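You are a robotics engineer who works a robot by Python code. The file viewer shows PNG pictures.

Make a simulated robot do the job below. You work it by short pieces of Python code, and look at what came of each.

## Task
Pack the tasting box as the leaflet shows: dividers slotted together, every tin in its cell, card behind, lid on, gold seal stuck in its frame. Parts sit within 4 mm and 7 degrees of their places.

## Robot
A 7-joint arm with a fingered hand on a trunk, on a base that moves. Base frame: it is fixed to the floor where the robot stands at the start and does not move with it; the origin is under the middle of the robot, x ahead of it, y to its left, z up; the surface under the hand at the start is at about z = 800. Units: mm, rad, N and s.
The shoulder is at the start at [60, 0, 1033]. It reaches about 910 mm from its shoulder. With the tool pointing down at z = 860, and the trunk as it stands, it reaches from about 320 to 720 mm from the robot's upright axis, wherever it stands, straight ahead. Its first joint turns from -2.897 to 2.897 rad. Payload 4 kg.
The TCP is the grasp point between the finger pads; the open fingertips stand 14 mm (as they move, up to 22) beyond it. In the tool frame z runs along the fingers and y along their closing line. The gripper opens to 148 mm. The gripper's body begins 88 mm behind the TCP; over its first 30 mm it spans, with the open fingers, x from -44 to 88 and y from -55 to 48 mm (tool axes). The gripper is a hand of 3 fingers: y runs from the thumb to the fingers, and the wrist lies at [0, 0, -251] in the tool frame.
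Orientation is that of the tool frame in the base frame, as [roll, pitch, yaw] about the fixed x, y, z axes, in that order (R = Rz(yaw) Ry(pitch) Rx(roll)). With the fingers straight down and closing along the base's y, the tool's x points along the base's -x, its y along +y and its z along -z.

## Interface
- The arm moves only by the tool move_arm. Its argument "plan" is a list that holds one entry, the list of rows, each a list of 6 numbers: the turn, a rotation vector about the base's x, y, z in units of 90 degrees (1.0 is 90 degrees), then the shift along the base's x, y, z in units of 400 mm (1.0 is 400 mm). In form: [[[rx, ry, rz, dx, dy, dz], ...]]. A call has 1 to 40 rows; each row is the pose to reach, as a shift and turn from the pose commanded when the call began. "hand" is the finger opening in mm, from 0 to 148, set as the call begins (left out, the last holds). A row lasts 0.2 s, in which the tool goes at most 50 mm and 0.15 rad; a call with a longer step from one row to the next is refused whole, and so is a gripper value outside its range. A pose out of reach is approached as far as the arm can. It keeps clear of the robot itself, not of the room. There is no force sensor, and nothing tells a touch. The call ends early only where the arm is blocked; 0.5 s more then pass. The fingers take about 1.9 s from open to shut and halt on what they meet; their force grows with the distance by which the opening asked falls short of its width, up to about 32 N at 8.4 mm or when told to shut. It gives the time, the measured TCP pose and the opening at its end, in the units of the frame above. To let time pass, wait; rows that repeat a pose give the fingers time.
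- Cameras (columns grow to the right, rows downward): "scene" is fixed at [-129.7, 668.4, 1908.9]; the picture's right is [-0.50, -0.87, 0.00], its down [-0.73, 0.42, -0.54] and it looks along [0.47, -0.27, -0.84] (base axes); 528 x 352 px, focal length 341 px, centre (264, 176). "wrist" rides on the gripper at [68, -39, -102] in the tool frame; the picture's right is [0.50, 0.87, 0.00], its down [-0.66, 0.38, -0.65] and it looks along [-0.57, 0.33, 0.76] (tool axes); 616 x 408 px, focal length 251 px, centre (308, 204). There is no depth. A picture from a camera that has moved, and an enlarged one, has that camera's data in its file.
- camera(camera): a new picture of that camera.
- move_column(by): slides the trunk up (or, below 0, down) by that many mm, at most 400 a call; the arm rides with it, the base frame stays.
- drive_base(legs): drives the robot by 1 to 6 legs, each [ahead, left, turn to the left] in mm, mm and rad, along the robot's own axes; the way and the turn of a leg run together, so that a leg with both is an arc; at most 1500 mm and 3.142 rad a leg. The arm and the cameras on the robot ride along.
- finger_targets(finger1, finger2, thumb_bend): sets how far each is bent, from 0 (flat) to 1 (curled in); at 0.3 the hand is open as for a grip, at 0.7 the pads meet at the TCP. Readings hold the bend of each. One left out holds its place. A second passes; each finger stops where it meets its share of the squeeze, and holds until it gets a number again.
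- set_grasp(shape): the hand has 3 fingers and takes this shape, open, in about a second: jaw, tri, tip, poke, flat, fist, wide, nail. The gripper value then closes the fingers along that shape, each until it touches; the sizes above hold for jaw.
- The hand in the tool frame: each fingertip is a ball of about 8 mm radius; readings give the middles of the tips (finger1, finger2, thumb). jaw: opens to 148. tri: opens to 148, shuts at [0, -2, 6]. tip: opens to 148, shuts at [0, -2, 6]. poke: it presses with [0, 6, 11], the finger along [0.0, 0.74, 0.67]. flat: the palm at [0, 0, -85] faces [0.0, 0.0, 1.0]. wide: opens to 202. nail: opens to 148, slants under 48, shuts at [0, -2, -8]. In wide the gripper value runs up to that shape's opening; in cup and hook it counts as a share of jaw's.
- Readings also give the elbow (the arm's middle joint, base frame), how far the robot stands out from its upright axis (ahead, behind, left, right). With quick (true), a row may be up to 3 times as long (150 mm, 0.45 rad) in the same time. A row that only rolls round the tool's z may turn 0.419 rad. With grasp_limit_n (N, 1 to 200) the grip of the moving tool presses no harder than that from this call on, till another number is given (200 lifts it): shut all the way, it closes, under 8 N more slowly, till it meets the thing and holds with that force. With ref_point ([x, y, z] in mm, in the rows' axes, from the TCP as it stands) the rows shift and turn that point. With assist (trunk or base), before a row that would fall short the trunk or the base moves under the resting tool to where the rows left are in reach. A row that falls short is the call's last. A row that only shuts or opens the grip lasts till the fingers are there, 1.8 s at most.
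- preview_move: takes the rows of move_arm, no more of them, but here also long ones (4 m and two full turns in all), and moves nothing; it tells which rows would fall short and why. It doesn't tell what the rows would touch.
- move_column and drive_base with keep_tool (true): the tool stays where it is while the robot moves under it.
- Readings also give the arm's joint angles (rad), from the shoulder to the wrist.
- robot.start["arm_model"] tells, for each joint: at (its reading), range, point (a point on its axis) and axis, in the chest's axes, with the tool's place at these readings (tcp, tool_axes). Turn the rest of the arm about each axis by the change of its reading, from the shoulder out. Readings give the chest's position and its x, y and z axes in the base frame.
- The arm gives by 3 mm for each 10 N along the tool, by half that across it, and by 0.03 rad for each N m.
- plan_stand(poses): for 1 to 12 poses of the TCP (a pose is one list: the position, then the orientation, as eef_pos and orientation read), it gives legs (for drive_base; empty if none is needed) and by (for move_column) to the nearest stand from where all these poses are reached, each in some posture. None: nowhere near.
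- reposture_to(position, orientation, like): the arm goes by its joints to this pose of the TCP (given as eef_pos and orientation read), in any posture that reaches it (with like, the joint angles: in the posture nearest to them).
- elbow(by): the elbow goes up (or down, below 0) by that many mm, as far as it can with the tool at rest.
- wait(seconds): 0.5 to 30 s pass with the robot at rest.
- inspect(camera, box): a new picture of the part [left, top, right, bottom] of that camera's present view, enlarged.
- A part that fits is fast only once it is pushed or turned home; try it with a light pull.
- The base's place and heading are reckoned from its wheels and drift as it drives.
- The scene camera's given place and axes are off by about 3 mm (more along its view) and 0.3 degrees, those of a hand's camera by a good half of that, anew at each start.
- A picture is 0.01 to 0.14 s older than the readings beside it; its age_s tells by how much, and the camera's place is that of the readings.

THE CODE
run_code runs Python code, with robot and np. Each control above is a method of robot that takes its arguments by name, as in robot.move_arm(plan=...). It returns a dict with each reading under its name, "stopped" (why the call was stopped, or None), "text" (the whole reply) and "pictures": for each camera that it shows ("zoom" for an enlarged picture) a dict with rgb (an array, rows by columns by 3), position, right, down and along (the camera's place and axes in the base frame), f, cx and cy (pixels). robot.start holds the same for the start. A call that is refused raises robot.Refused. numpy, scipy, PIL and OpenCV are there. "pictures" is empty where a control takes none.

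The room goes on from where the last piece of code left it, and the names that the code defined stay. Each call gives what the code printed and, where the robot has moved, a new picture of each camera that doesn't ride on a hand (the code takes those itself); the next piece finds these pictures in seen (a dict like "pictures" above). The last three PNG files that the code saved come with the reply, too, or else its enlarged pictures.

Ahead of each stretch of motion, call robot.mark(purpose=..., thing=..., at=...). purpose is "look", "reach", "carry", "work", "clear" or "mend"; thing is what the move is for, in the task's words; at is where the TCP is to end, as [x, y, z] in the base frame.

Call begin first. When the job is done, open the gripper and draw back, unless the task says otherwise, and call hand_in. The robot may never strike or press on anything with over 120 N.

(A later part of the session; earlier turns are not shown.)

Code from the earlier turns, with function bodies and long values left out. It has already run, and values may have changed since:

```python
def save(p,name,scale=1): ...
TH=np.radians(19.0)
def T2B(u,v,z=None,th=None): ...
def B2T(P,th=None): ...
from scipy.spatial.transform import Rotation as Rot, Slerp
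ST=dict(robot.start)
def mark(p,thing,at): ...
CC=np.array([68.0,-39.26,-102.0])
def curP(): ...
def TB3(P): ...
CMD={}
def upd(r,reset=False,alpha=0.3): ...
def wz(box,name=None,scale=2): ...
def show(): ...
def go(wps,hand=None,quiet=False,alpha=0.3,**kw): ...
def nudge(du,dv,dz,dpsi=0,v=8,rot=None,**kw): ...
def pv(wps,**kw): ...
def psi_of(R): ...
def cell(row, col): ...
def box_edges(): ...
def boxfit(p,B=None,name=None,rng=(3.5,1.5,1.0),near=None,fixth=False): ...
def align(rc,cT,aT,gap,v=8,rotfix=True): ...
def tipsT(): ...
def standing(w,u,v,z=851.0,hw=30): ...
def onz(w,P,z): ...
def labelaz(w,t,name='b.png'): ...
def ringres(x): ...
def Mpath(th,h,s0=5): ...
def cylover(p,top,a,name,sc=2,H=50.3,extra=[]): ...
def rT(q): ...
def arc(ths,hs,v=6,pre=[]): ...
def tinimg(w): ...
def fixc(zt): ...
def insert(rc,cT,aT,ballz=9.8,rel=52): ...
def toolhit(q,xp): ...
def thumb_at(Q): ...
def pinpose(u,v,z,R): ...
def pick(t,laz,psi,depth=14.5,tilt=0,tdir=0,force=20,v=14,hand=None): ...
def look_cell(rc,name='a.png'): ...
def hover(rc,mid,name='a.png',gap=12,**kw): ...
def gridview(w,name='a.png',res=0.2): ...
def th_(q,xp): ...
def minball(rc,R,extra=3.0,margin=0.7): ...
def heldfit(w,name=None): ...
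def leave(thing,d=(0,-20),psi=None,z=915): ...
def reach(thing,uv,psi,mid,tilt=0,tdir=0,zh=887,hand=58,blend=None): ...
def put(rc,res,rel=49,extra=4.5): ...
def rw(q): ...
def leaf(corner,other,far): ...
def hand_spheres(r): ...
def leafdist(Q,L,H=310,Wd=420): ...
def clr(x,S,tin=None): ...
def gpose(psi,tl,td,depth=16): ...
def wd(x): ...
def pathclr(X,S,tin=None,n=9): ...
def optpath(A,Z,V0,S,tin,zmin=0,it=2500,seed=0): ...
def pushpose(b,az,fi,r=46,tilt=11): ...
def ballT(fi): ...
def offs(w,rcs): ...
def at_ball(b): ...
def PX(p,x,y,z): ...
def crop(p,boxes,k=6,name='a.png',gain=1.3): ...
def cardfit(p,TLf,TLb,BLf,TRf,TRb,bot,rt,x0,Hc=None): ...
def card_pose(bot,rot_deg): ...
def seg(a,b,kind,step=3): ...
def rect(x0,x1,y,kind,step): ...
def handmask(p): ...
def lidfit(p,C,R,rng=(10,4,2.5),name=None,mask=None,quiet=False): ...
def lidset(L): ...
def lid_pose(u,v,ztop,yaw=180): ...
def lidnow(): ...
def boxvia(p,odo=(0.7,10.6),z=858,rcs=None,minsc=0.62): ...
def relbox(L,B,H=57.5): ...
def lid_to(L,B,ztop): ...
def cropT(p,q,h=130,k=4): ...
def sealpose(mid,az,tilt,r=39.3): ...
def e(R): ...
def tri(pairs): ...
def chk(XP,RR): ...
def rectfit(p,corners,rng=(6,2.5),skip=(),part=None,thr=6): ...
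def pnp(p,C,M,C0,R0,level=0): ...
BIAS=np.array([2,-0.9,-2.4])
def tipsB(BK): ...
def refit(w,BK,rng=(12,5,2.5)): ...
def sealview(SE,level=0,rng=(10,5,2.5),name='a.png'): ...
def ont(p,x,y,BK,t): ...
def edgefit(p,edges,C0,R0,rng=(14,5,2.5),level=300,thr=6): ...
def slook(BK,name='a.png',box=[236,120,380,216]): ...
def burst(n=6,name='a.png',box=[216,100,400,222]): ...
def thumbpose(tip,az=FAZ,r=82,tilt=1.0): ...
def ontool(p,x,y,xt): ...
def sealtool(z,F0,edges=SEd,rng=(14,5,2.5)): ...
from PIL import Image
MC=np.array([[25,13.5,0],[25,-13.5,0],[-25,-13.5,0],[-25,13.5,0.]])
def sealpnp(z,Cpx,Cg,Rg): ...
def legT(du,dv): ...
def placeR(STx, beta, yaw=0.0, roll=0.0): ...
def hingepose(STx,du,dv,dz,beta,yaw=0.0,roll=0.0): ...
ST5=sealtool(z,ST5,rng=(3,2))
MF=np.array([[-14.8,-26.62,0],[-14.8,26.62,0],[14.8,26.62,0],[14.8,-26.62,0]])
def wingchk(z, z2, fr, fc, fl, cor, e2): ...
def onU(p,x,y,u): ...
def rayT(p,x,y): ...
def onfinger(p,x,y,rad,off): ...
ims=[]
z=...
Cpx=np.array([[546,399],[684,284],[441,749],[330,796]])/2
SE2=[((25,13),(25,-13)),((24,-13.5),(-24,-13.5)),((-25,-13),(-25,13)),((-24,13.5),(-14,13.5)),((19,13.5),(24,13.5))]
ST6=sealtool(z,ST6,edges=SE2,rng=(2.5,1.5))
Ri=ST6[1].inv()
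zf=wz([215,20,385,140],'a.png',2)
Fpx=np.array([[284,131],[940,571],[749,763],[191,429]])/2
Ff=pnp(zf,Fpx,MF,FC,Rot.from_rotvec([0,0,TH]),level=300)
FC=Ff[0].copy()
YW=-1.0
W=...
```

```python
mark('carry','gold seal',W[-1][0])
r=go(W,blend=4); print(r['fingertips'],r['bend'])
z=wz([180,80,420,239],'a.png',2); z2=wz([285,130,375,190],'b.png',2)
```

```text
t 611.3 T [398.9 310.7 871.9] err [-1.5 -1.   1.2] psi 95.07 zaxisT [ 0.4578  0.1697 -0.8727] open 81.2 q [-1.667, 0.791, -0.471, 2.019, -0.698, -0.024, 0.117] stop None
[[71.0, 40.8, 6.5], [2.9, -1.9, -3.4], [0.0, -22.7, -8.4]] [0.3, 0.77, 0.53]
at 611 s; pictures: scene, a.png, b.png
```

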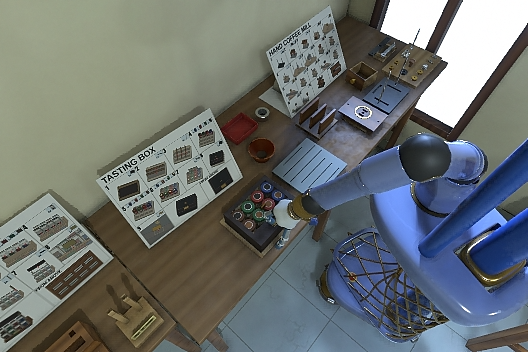

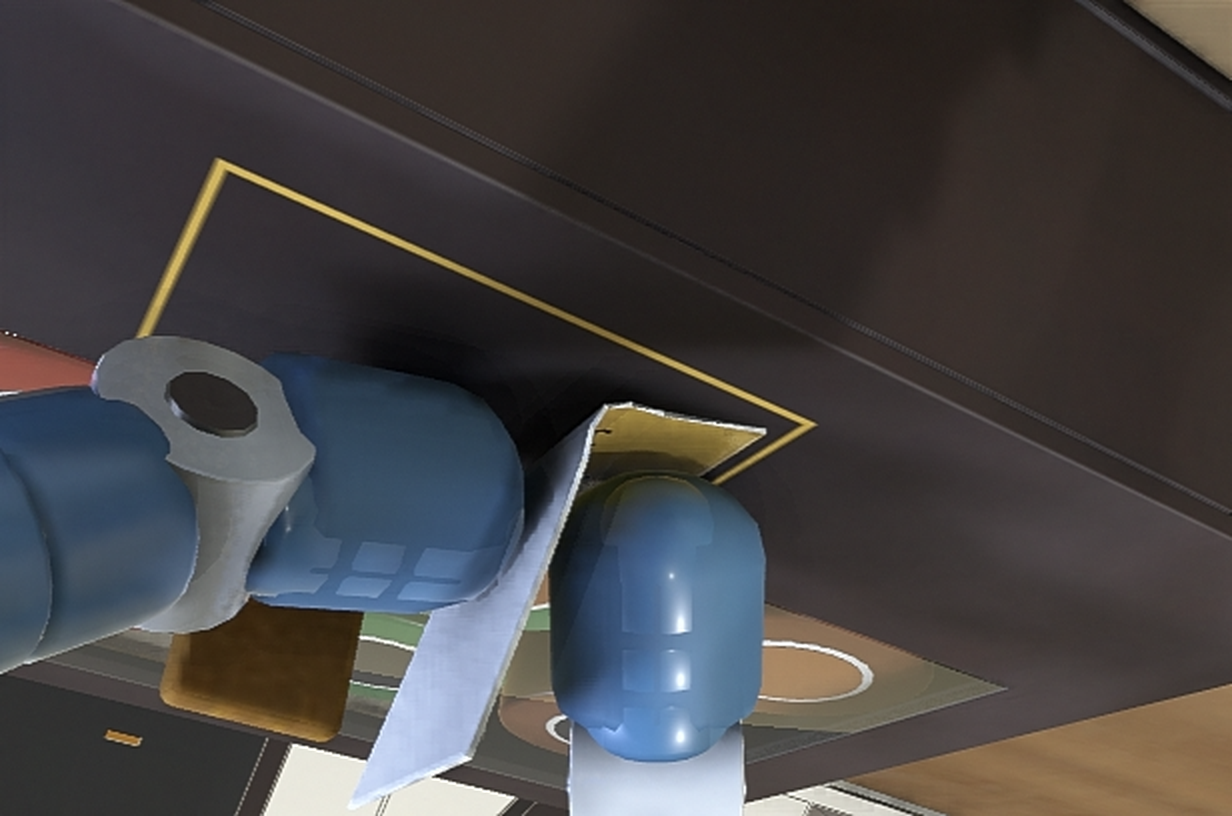

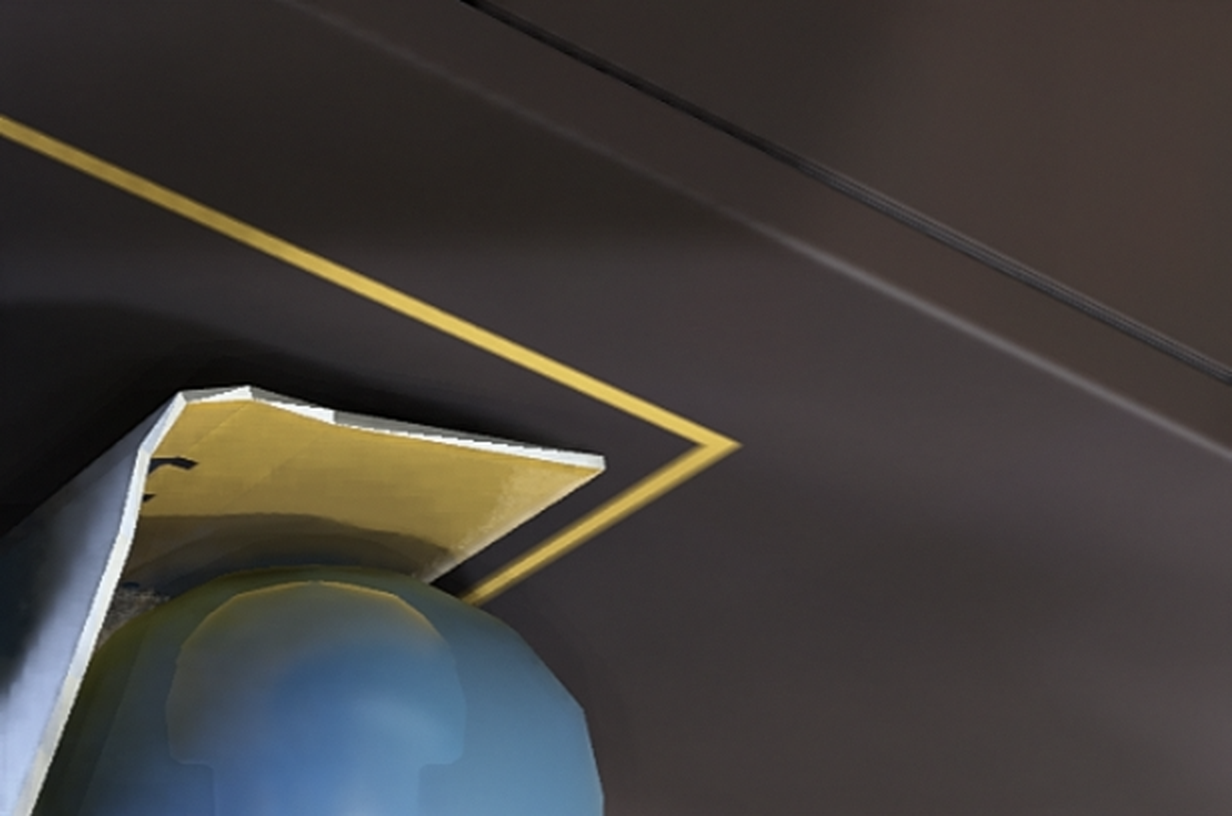

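```python
zl=wingchk(z,z2,(222,166),(718,443),(474,599),(605,470),(430,582))
print('hinge pred',B2T(z['P']+z['R'].apply(ST6[0]+ST6[1].apply([8.35,0,0]))).round(1)); print('tips (camera terms)',np.array([B2T(z['P']+z['R'].apply(t+BIAS)) for t in ST['fingertips']]).round(1))
for uu in (379.5,380.5,381.5): print(uu,[onU(z2,*np.array(q)/2,uu).round(1) for q in [(182,398),(250,394),(334,417),(605,463)]])
```

```text
zl 863.2 frame corner [379.1 313.7 863.2] frame az 89.4 wing corner err [ 2.1 -0.7  0. ] end edge az -0.2 frame end az 0.5
hinge pred [393.1 294.7 869. ]
tips (camera terms) [[332.7 350.  840.1]
 [392.1 306.9 874.3]
 [394.2 285.6 877. ]]
379.5 [array([379.5, 293.6, 869.3]), array([379.5, 295.9, 868.3]), array([379.5, 299. , 867.9]), array([379.5, 309.4, 865.5])]
380.5 [array([380.5, 294.1, 868.7]), array([380.5, 296.4, 867.6]), array([380.5, 299.5, 867.2]), array([380.5, 310.1, 864.8])]
381.5 [array([381.5, 294.5, 868.1]), array([381.5, 296.9, 867. ]), array([381.5, 300.1, 866.6]), array([381.5, 310.7, 864.1])]
at 611 s; pictures: none, as the robot has not moved
```

```python
Pq=curP().copy(); P0_=CMD['P'].copy(); print(B2T(Pq-P0_))
mark('carry','gold seal',P0_+T2B(-1.5,0,-3.2))
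r=go([(P0_+T2B(-1.5,0,-1),None,1.5),(P0_+T2B(-1.5,0,-3.2),None,1.5)],blend=0.5,alpha=0); print(r['fingertips'])
z=wz([180,80,420,239],'a.png',2); z2=wz([285,135,375,195],'b.png',2)
```

```text
[-0.75942077 -0.4987657   0.56538493]
t 612.1 T [397.5 310.7 870.7] err [-0.9 -0.7  3.6] psi 95.04 zaxisT [ 0.4585  0.1708 -0.8721] open 81.3 q [-1.676, 0.796, -0.476, 2.021, -0.693, -0.031, 0.12] stop None
[[71.0, 40.8, 6.5], [4.0, -1.7, -4.6], [0.0, -22.7, -8.4]]
at 612 s; pictures: scene, a.png, b.png
```

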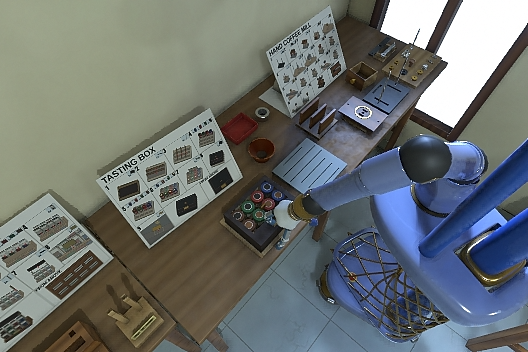

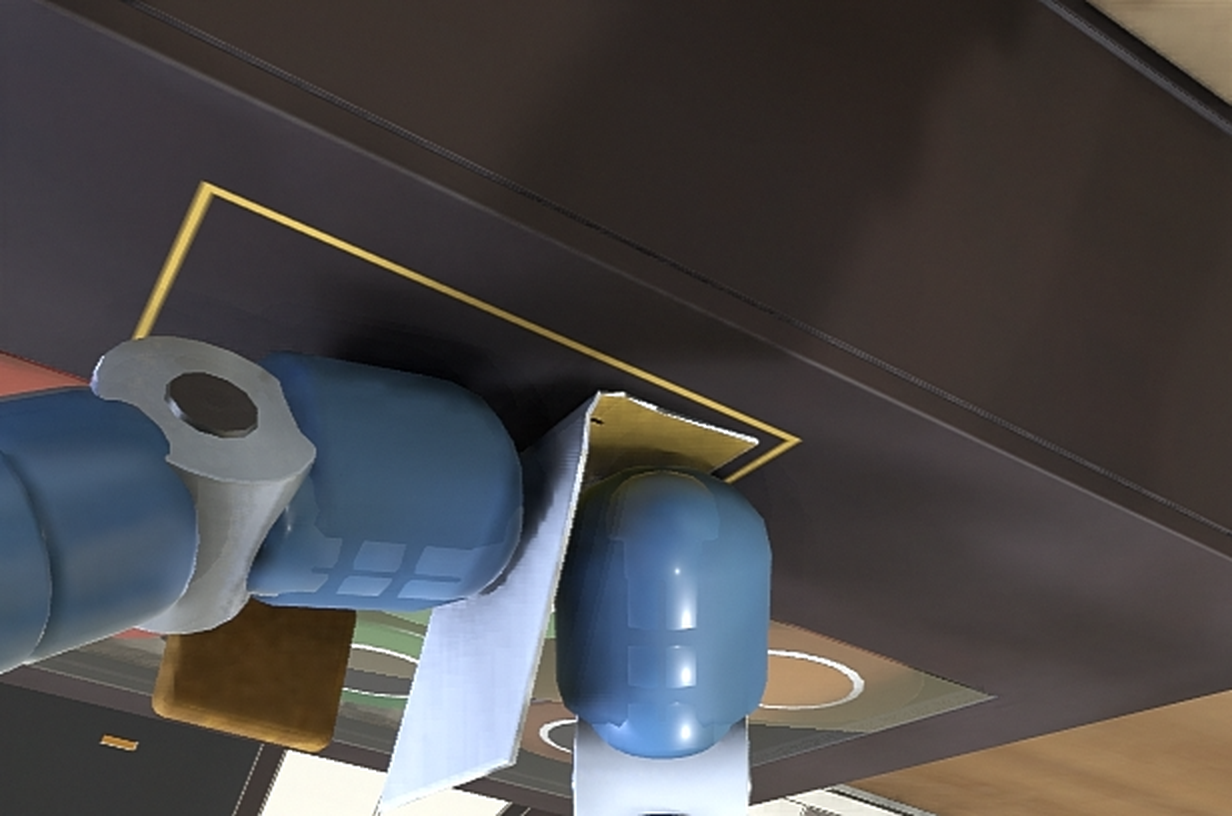

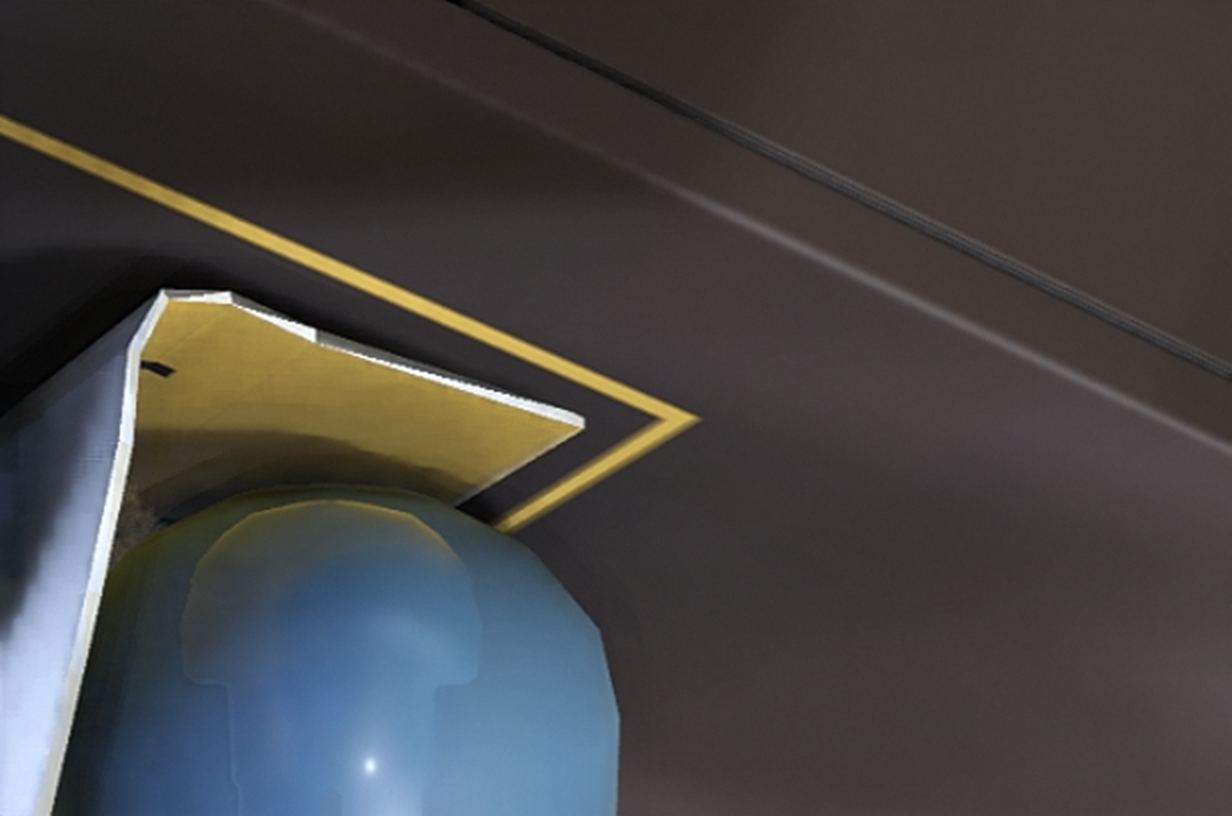

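```python
zl=wingchk(z,z2,(208,189),(677,417),(505,527),(584,428),(458,503))
for uu in (379.5,380.5,381.5): print(uu,[onU(z2,*np.array(q)/2,uu).round(1) for q in [(165,297),(230,299),(318,337),(584,421)]])
print('tips (camera terms)',np.array([B2T(z['P']+z['R'].apply(t+BIAS)) for t in ST['fingertips']]).round(1))
mark('work','gold seal',CMD['P']+T2B(0,0,-3))
r=nudge(0,0,-3,v=1.5,alpha=0)
r=robot.wait(seconds=1.0); upd(r,alpha=0); show(); print(r['fingertips'])
z=wz([180,80,420,239],'a.png',2); z2=wz([285,135,375,195],'b.png',2)
```

```text
zl 863.0 frame corner [379.5 313.4 863. ] frame az 89.3 wing corner err [ 0.7 -0.8  0. ] end edge az -1.8 frame end az 0.8
379.5 [array([379.5, 293.5, 866.3]), array([379.5, 295.8, 865.4]), array([379.5, 299.1, 865.5]), array([379.5, 309.6, 864.6])]
380.5 [array([380.5, 294. , 865.6]), array([380.5, 296.3, 864.8]), array([380.5, 299.6, 864.8]), array([380.5, 310.3, 863.9])]
381.5 [array([381.5, 294.5, 865. ]), array([381.5, 296.8, 864.1]), array([381.5, 300.2, 864.2]), array([381.5, 310.9, 863.3])]
tips (camera terms) [[331.3 350.1 838.9]
 [389.2 306.9 873.6]
 [392.8 285.6 875.7]]
t 613.0 T [397.3 312.  868.3] err [-1.1  1.   4.5] psi 95.14 zaxisT [ 0.4589  0.1718 -0.8717] open 81.3 q [-1.677, 0.799, -0.476, 2.018, -0.691, -0.035, 0.12] stop None
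t 614.0 T [397.3 312.  868.2] err [-1.1  1.1  4.4] psi 95.13 zaxisT [ 0.4588  0.1716 -0.8718] open 81.2 q [-1.677, 0.799, -0.476, 2.018, -0.691, -0.033, 0.122] stop None
[[71.0, 40.8, 6.5], [3.0, -1.4, -4.4], [0.0, -22.7, -8.4]]
at 614 s; pictures: scene, a.png, b.png
```

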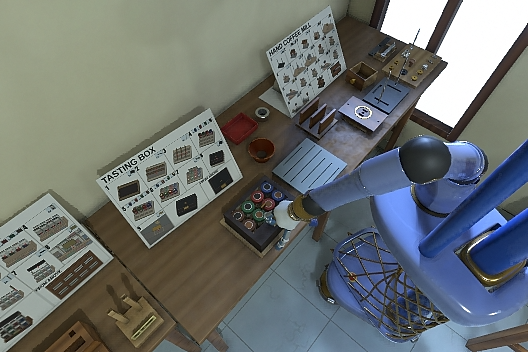

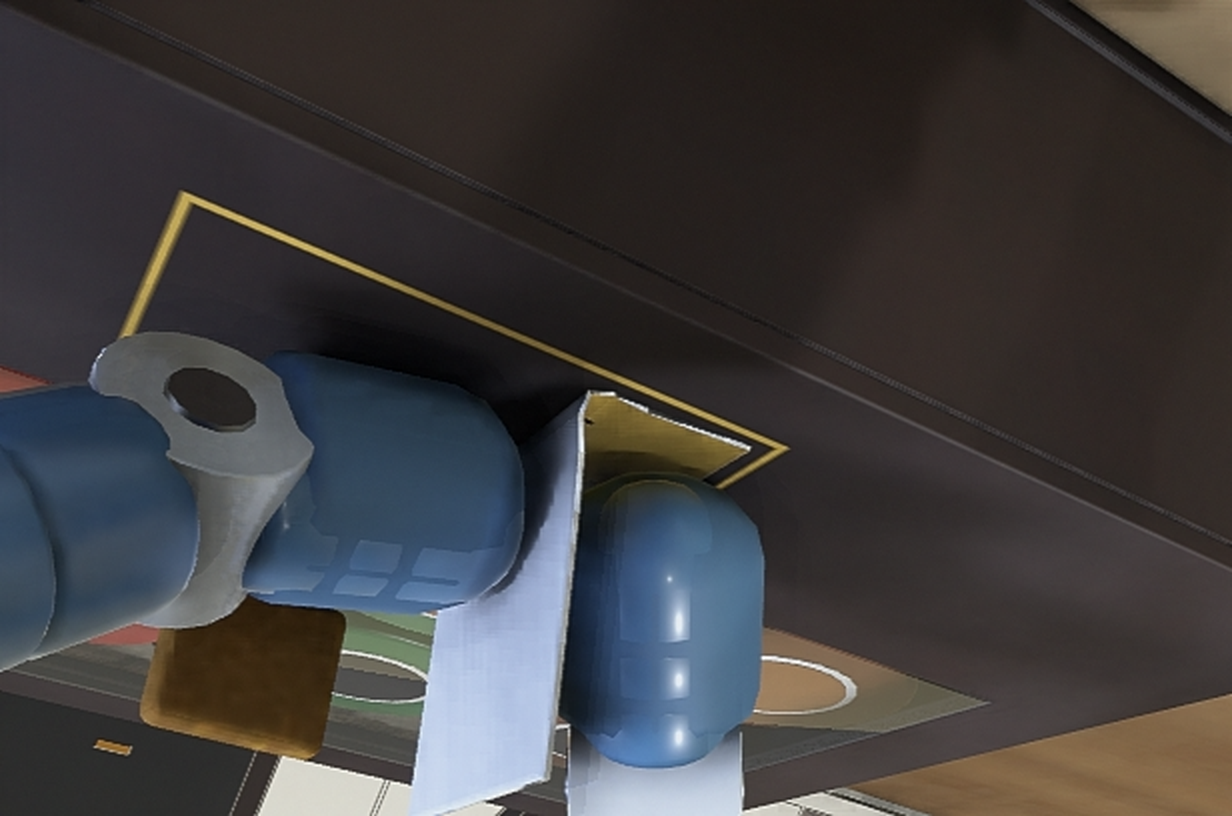

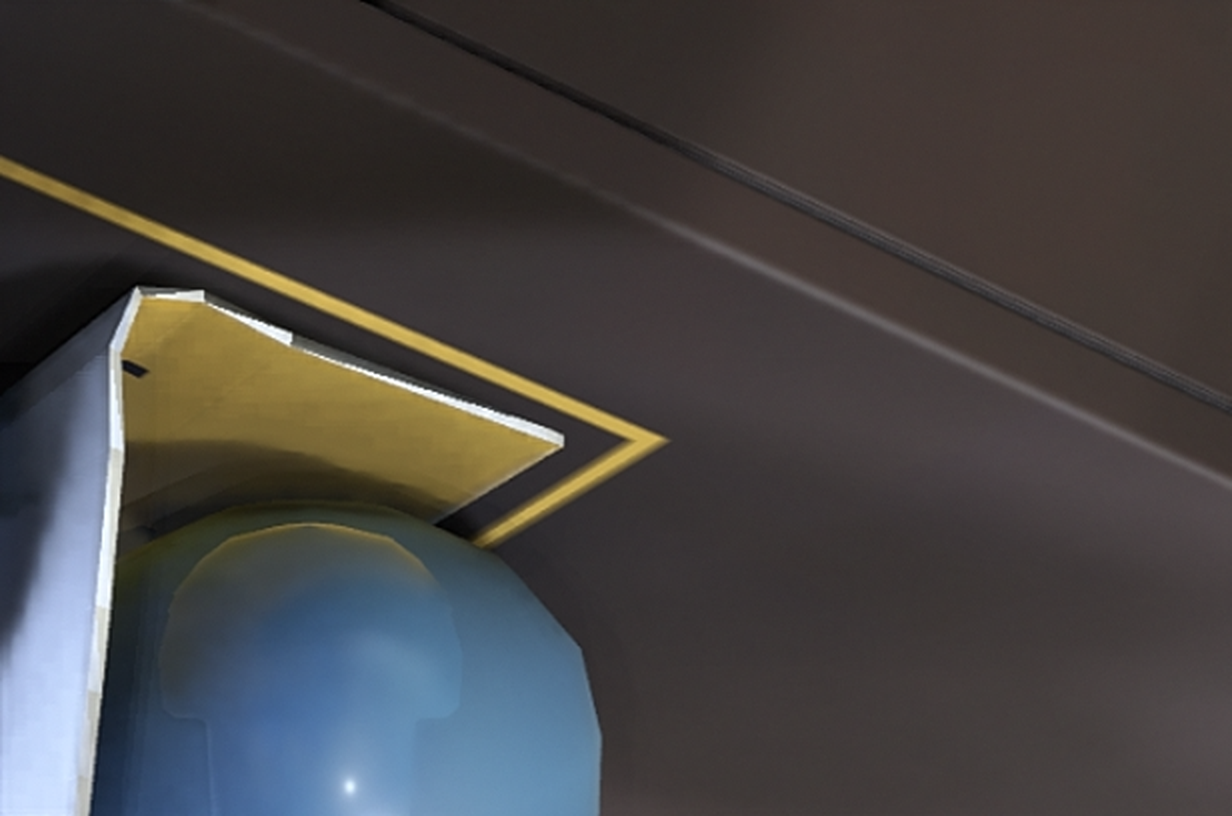

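```python
zl=wingchk(z,z2,(187,199),(645,438),(482,543),(563,447),(438,523))
a=PX(z2,292/2,346/2,zl+0.6); b=PX(z2,563/2,440/2,zl+0.6); print(a.round(1),b.round(1),np.degrees(np.arctan2(*(b-a)[1::-1])))
P1_=CMD['P']+T2B(0,-4,12)
mark('clear','gold seal',P1_)
r=go([(CMD['P']+T2B(0,0,4),None,2.5),(P1_,None,2.5)],blend=1,alpha=0.3); print(r['fingertips'],tipsT().round(1))
z=wz([180,80,420,239],'a.png',2); z2=wz([285,115,375,175],'b.png',2)
```

```text
zl 861.7 frame corner [379.5 313.5 861.7] frame az 89.6 wing corner err [ 0.4 -0.6  0. ] end edge az -1.1 frame end az 1.1
[381.5 300.6 862.3] [380.6 310.9 862.3] 94.99268732848022
t 615.4 T [398.  307.8 877.2] err [-0.1  0.8  0.1] psi 95.08 zaxisT [ 0.457   0.1696 -0.8731] open 81.2 q [-1.672, 0.773, -0.475, 2.035, -0.698, -0.024, 0.112] stop None
[[71.0, 40.8, 6.5], [4.7, -1.9, -4.6], [0.0, -22.7, -8.4]] [[334.6 348.4 844.5]
 [391.9 305.1 878.8]
 [396.2 284.  881.3]]
at 616 s; pictures: scene, a.png, b.png
```

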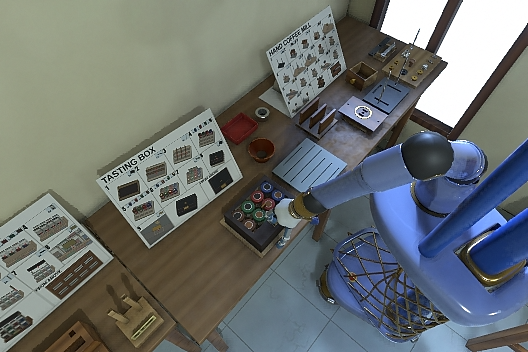

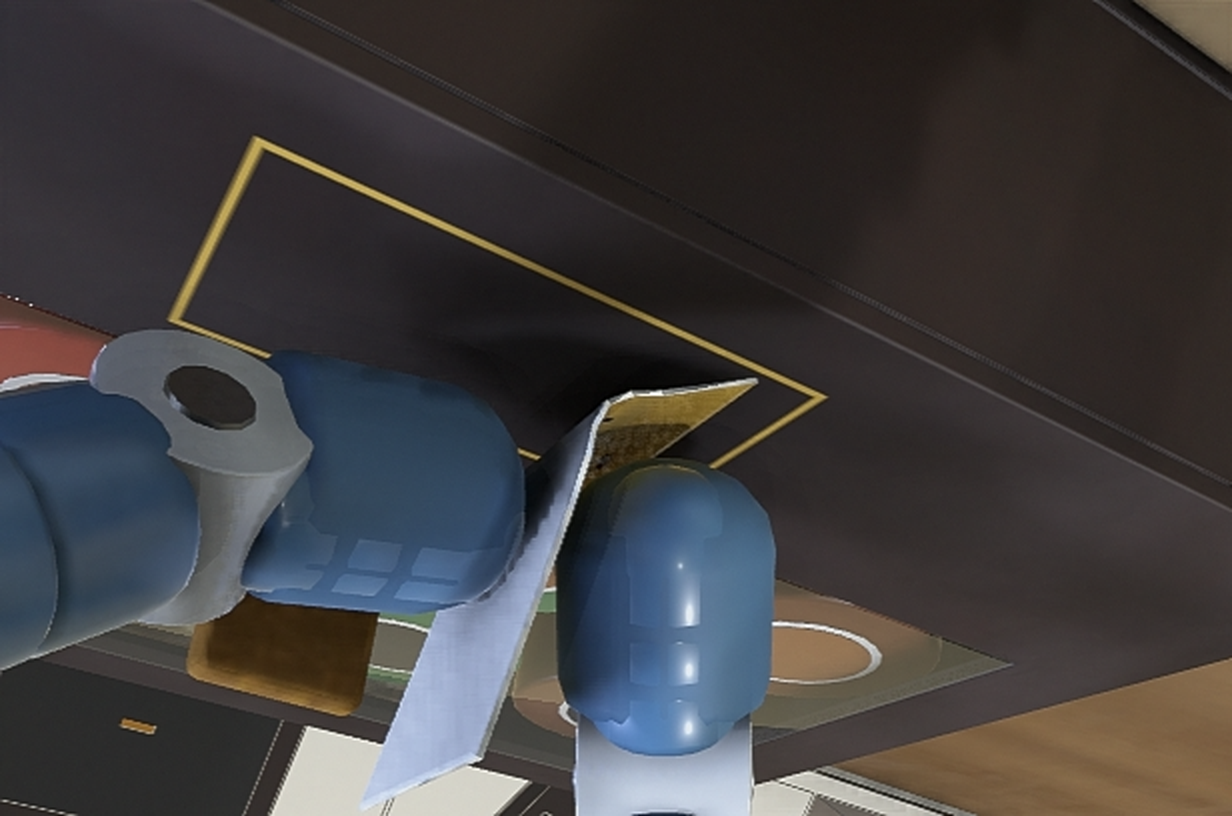

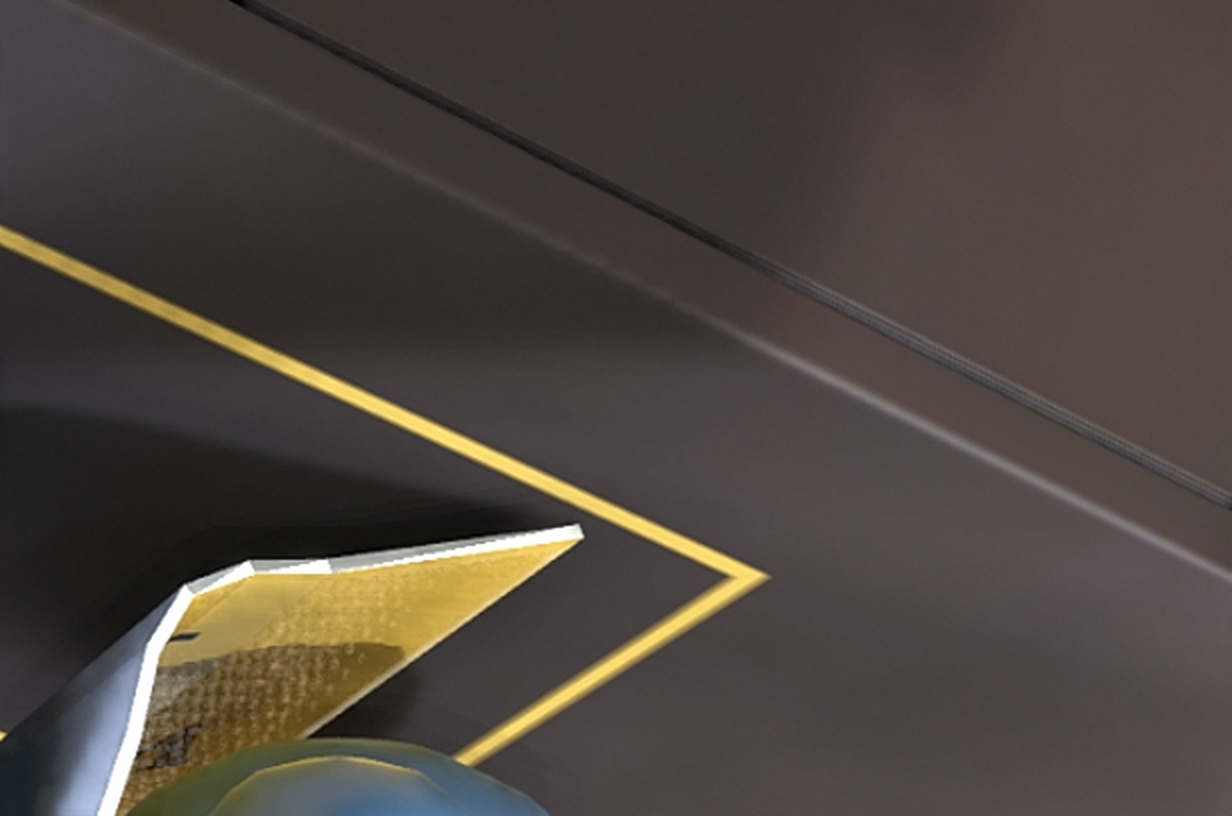

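```python
mark('mend','gold seal',curP())
r=robot.finger_targets(thumb_bend=0.85); upd(r); print(r['time'],r['fingertips'],r['bend'])
z=wz([180,80,420,239],'a.png',2)
```

```text
616.6 [[71.0, 40.8, 6.5], [4.7, -1.9, -4.6], [0.3, -19.9, -4.9]] [0.3, 0.78, 0.57]
at 617 s; pictures: scene, a.png
```

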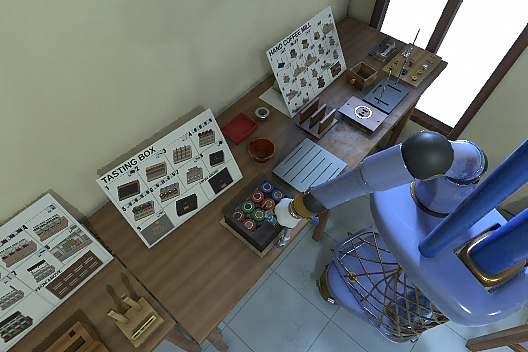

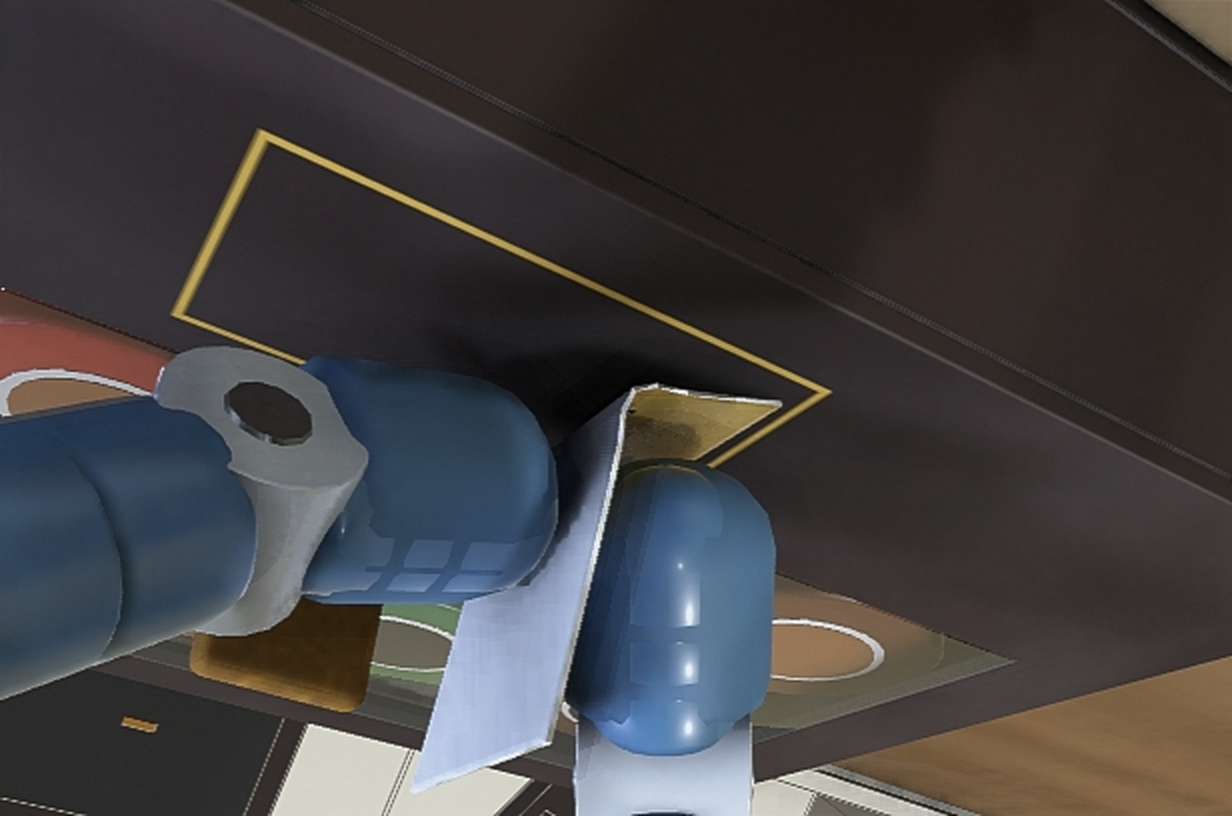

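```python
z2=wz([290,120,380,180],'b.png',1)
zl=862.8
print('frame',PX(z,263/2,136/2,zl).round(1),PX(z,823/2,391/2,zl).round(1),PX(z,180/2,313/2,zl).round(1),'wing corner',PX(z,781/2,405/2,zl+.5).round(1),PX(z,698/2,459/2,zl+.5).round(1))
for uu in (380.5,381.5): print(uu,[onU(z,*np.array(q)/2,uu).round(1) for q in [(549,742),(612,490),(622,415),(633,388),(657,386),(690,393)]])
Hh=onU(z,633/2,388/2,381.3)+np.array([13.5,0,0]); print('hinge',Hh.round(1))
R0_=CMD['R']; print('y axis',B2T(R0_.apply([0,1,0.])).round(3))
Ht=z['R'].inv().apply(TB3(Hh)-z['P'])
def hp(H,deg,yaw=0):
    R=Rot.from_rotvec([0,0,np.radians(yaw)])*Rot.from_rotvec(TB3(np.array([np.radians(deg),0,0])))*R0_; return TB3(np.array(H,float))-R.apply(Ht),R
for H,dg in [(Hh,0),((394.3,296.5,870.5),-12),((394.3,296.5,870),-24)]:
    P,R=hp(H,dg); print(B2T(P).round(1),B2T(R.apply([0,1,0.])).round(2),np.array([B2T(P+R.apply(t+BIAS)) for t in ST['fingertips']]).round(1).tolist())
r=pv([(*hp((394.3,296.5,870.5),-12),5),(*hp((394.3,296.5,870),-24),5)])
```

```text
frame [381.2 259.9 862.8] [381.7 314.4 862.8] [410.9 259.9 862.8] wing corner [385.7 312.4 863.3] [400.4 312.2 863.3]
380.5 [array([380.5, 290.4, 903.9]), array([380.5, 292.9, 881.6]), array([380.5, 292.9, 874.5]), array([380.5, 293.6, 871.6]), array([380.5, 295.8, 870.4]), array([380.5, 299.2, 869.8])]
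381.5 [array([381.5, 290.8, 903.6]), array([381.5, 293.3, 881.1]), array([381.5, 293.4, 873.9]), array([381.5, 294.1, 870.9]), array([381.5, 296.4, 869.8]), array([381.5, 299.7, 869.1])]
hinge [394.8 294.  871. ]
y axis [-0.087  0.986  0.144]
[398.1 307.6 878. ] [-0.09  0.99  0.14] [[332.0, 346.9, 846.1], [389.3, 303.6, 880.6], [394.6, 285.9, 880.3]]
[397.6 311.3 874.4] [-0.09  0.99 -0.06] [[331.5, 343.1, 835.1], [388.8, 307.9, 877.8], [394.1, 290.5, 881.2]]
[397.6 311.8 870.8] [-0.09  0.96 -0.27] [[331.5, 334.7, 825.7], [388.8, 309.2, 874.8], [394.1, 292.9, 881.7]]
6 rows; every row is in reach
fingertips at the last pose, as now bent (base frame): [[208.0, 425.0, 825.0], [270.0, 419.0, 874.0], [281.0, 406.0, 881.0]]
at 617 s; pictures: scene, b.png
```

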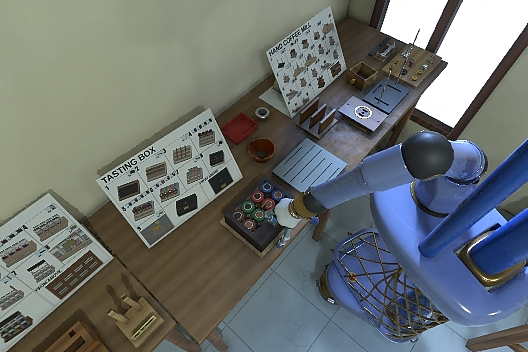

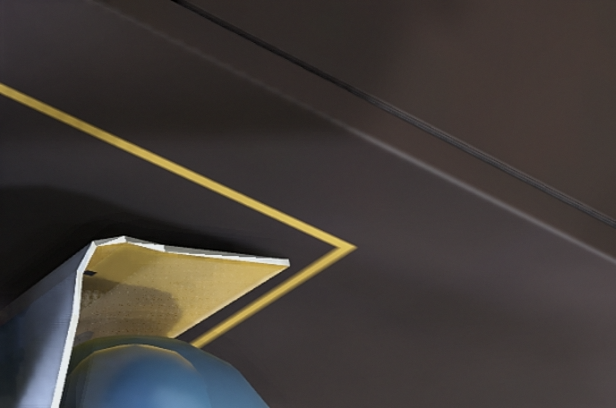

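```python
Hh=onU(z,633/2,388/2,382.8)+np.array([13.5,0,0]); print('hinge',Hh.round(1)); Ht=z['R'].inv().apply(TB3(Hh)-z['P'])
W=[(*hp((395.2,296.0,870.8),-10),4),(*hp((394.2,296.3,870.5),-21),4)]
print(np.array([B2T(W[-1][0]+W[-1][1].apply(t+BIAS)) for t in ST['fingertips']]).round(1))
mark('carry','gold seal',W[-1][0])
r=go(W,wmax=0.08); print(r['fingertips'],r['bend'])
z=wz([180,80,420,239],'a.png',2); z2=wz([290,135,380,195],'b.png',2)
```

```text
hinge [396.3 294.7 870. ]
[[329.9 336.5 829.5]
 [387.2 308.4 877.1]
 [392.5 291.7 883.2]]
t 618.7 T [395.6 310.6 873.3] err [-0.5 -0.8  0.1] psi 95.33 zaxisT [ 0.4569 -0.1509 -0.8766] open 79.1 q [-1.55, 0.84, -0.218, 1.759, -0.661, 0.553, -0.087] stop None
[[71.0, 40.8, 6.5], [4.7, -1.9, -4.6], [0.3, -19.9, -4.9]] [0.3, 0.78, 0.57]
at 619 s; pictures: scene, a.png, b.png
```

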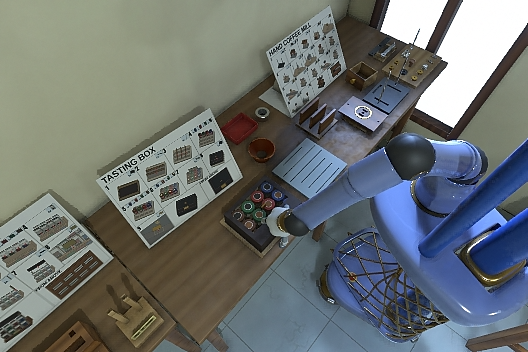

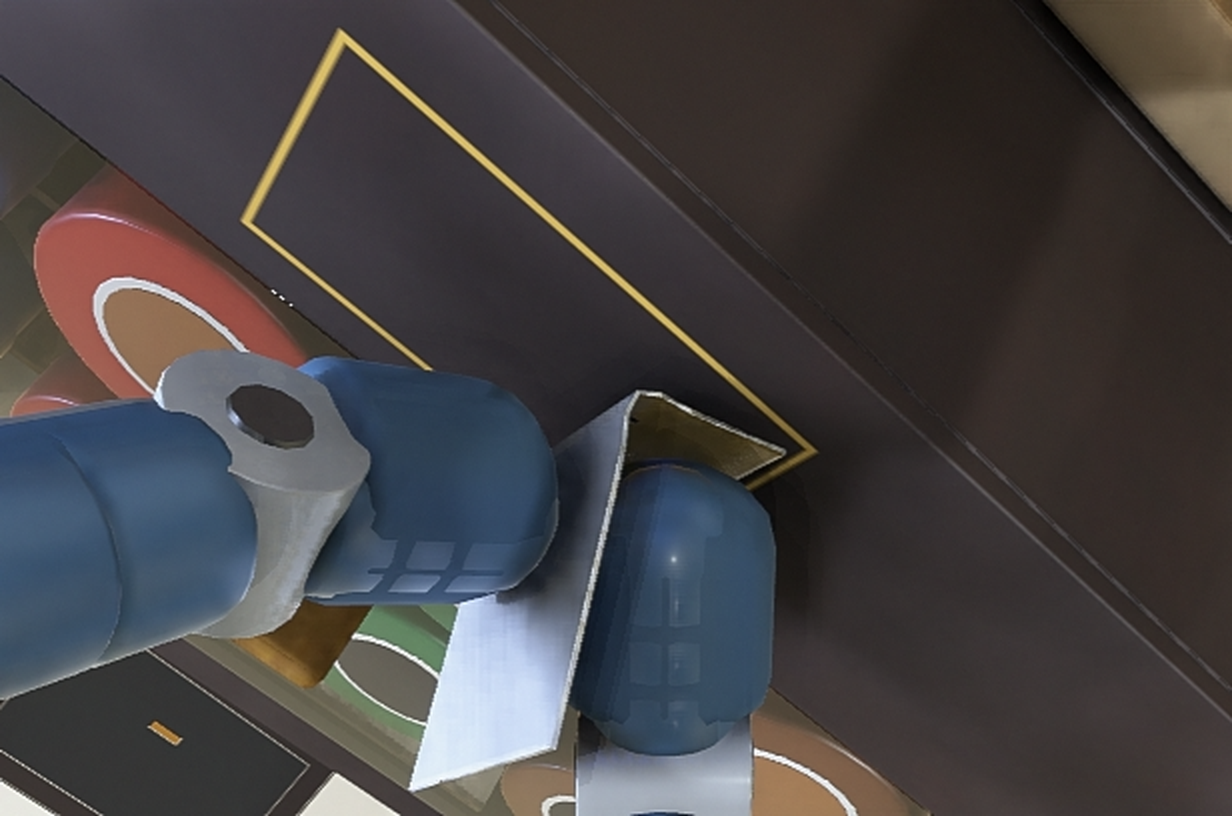

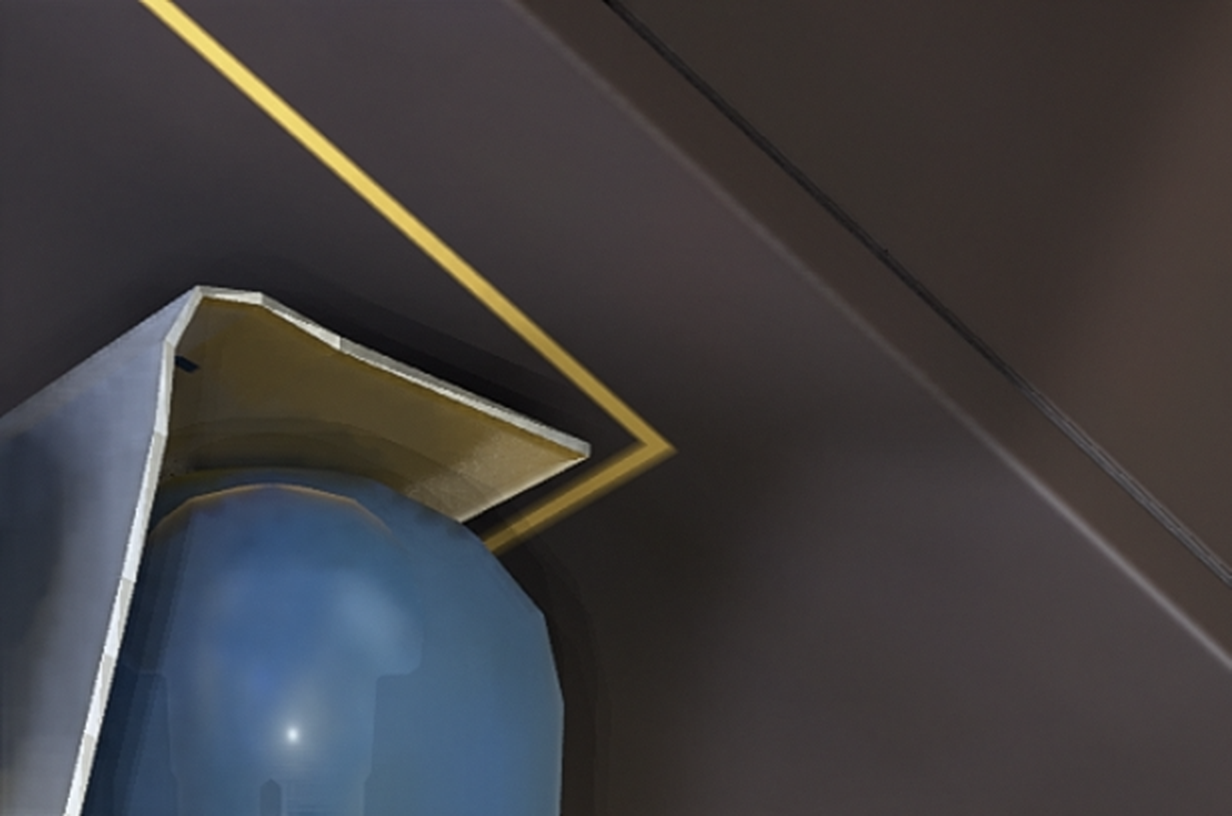

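```python
zl=wingchk(z,z2,(342,37),(657,444),(490,545),(588,458),(463,521))
print('tips (camera terms)',np.array([B2T(z['P']+z['R'].apply(t+BIAS)) for t in ST['fingertips']]).round(1))
for uu in (380.5,381.5): print(uu,[onU(z2,*np.array(q)/2,uu).round(1) for q in [(202,293),(262,299),(342,343),(588,451)]])
```

```text
zl 863.4 frame corner [379.1 313.  863.4] frame az 89.6 wing corner err [1.1 0.4 0. ] end edge az -3.5 frame end az 0.3
tips (camera terms) [[329.3 335.8 829.7]
 [386.8 307.7 877.2]
 [392.2 291.1 883.2]]
380.5 [array([380.5, 296.4, 870.3]), array([380.5, 298.2, 868.9]), array([380.5, 301.4, 868.1]), array([380.5, 311.3, 864.5])]
381.5 [array([381.5, 296.6, 869.5]), array([381.5, 298.5, 868. ]), array([381.5, 301.7, 867.2]), array([381.5, 311.7, 863.7])]
at 619 s; pictures: none, as the robot has not moved
```

```python
c=TB3(np.array([394,304,863.4])); Rz=Rot.from_rotvec([0,0,np.radians(2.8)])
P1=c+Rz.apply(CMD['P']-c)+T2B(-0.4,-0.3,-0.5); R1=Rz*CMD['R']
mark('work','gold seal',P1+T2B(0,0,-6))
r=go([(P1,R1,2),(P1+T2B(0,0,-6),R1,2)],blend=0.5,alpha=0); print(r['fingertips'],r['bend'])
z=wz([180,80,420,239],'a.png',2); z2=wz([285,140,375,200],'b.png',2)
```

```text
t 620.2 T [394.2 311.  868. ] err [-1.4  0.4  1.8] psi 97.96 zaxisT [ 0.4677 -0.1343 -0.8736] open 79.0 q [-1.562, 0.846, -0.229, 1.775, -0.693, 0.52, -0.089] stop None
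[[71.0, 40.8, 6.5], [4.5, -3.7, -6.4], [-0.3, -20.4, -2.4]] [0.3, 0.78, 0.57]
at 620 s; pictures: scene, a.png, b.png
```

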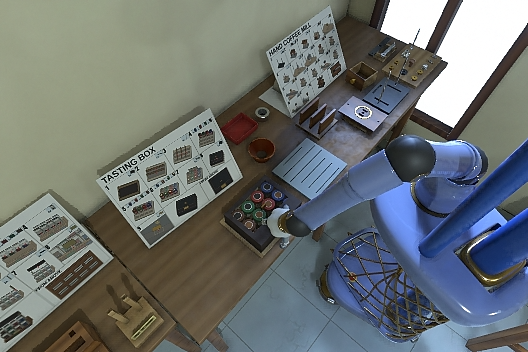

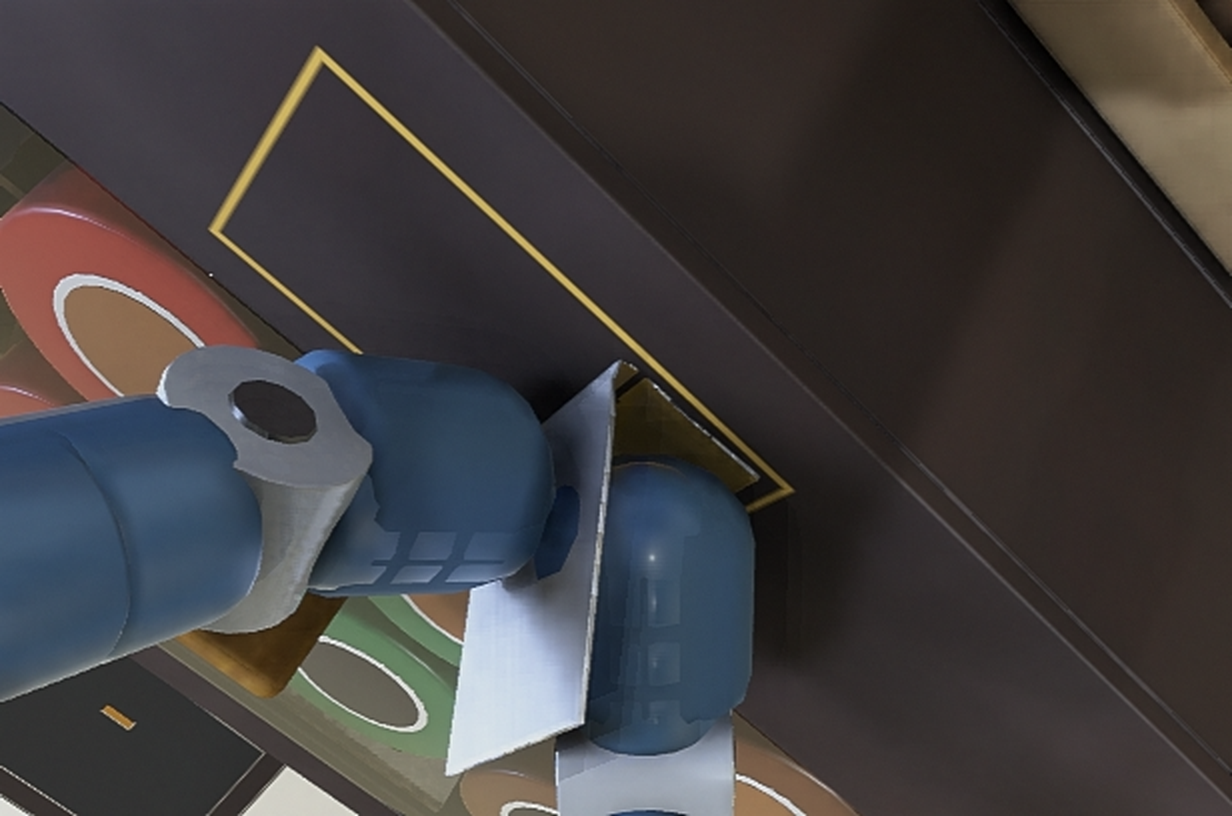

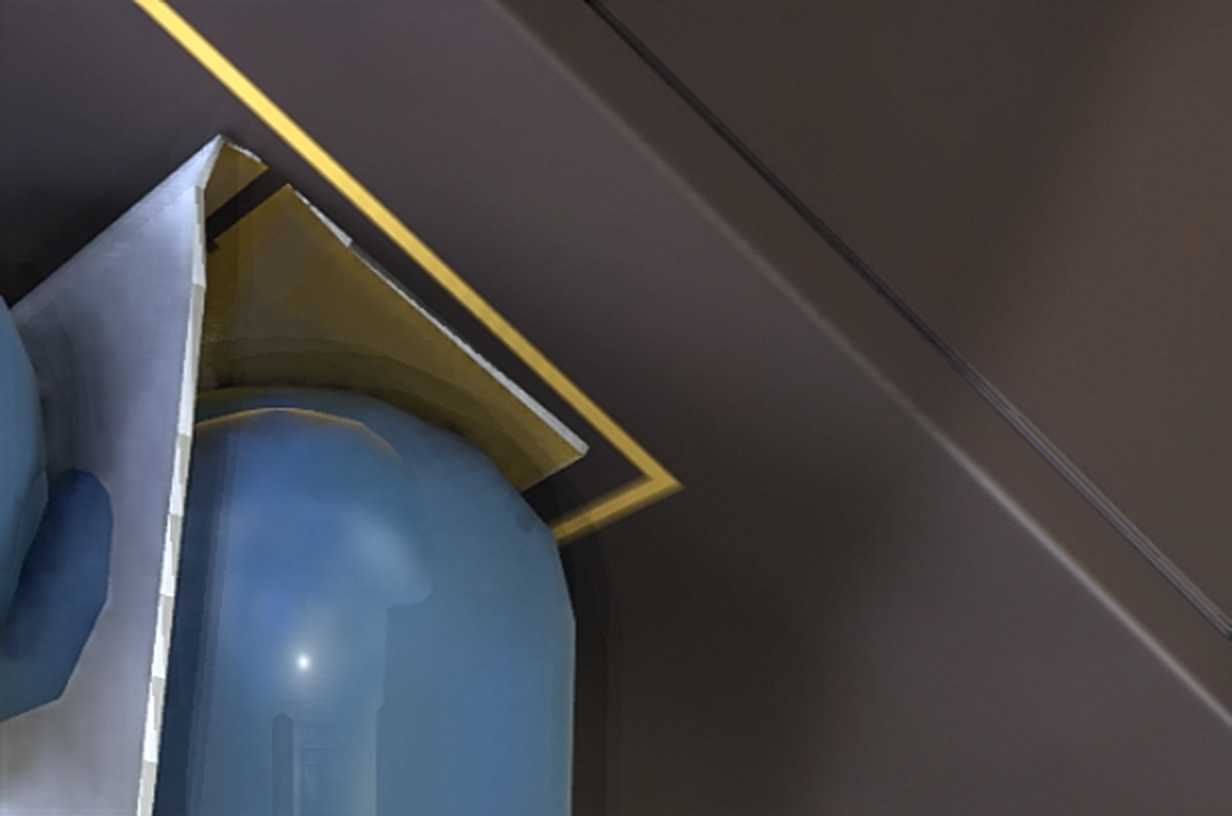

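```python
zl=wingchk(z,z2,(319,54),(662,482),(560,535),(586,453),(524,490))
a=PX(z2,350/2,244/2,zl+0.6); b=PX(z2,586/2,450/2,zl+0.6); print(a.round(1),b.round(1),np.degrees(np.arctan2(*(b-a)[1::-1])))
print('tips (camera terms)',np.array([B2T(z['P']+z['R'].apply(t+BIAS)) for t in ST['fingertips']]).round(1))
mark('work','gold seal',CMD['P']+T2B(0,0.6,-3))
r=nudge(0,0.6,-3,v=1.5,alpha=0); print(r['fingertips'],r['bend'])
z=wz([180,80,420,239],'a.png',2); z2=wz([285,140,375,200],'b.png',2)
```

```text
zl 863.0 frame corner [378.3 312.6 863. ] frame az 89.4 wing corner err [-0.3 -1.   0. ] end edge az 2.8 frame end az 1.2
[379.4 298.7 863.6] [379.  309.8 863.6] 91.87508736205747
tips (camera terms) [[326.9 332.9 824. ]
 [385.  306.3 873.9]
 [393.3 290.7 876.2]]
t 620.9 T [394.2 311.1 867. ] err [-1.4 -0.4  4.5] psi 97.93 zaxisT [ 0.4691 -0.1358 -0.8726] open 77.8 q [-1.564, 0.848, -0.23, 1.773, -0.695, 0.522, -0.087] stop None
[[71.0, 40.8, 6.5], [3.7, -4.0, -5.9], [0.0, -19.3, -2.4]] [0.3, 0.78, 0.59]
at 621 s; pictures: scene, a.png, b.png
```

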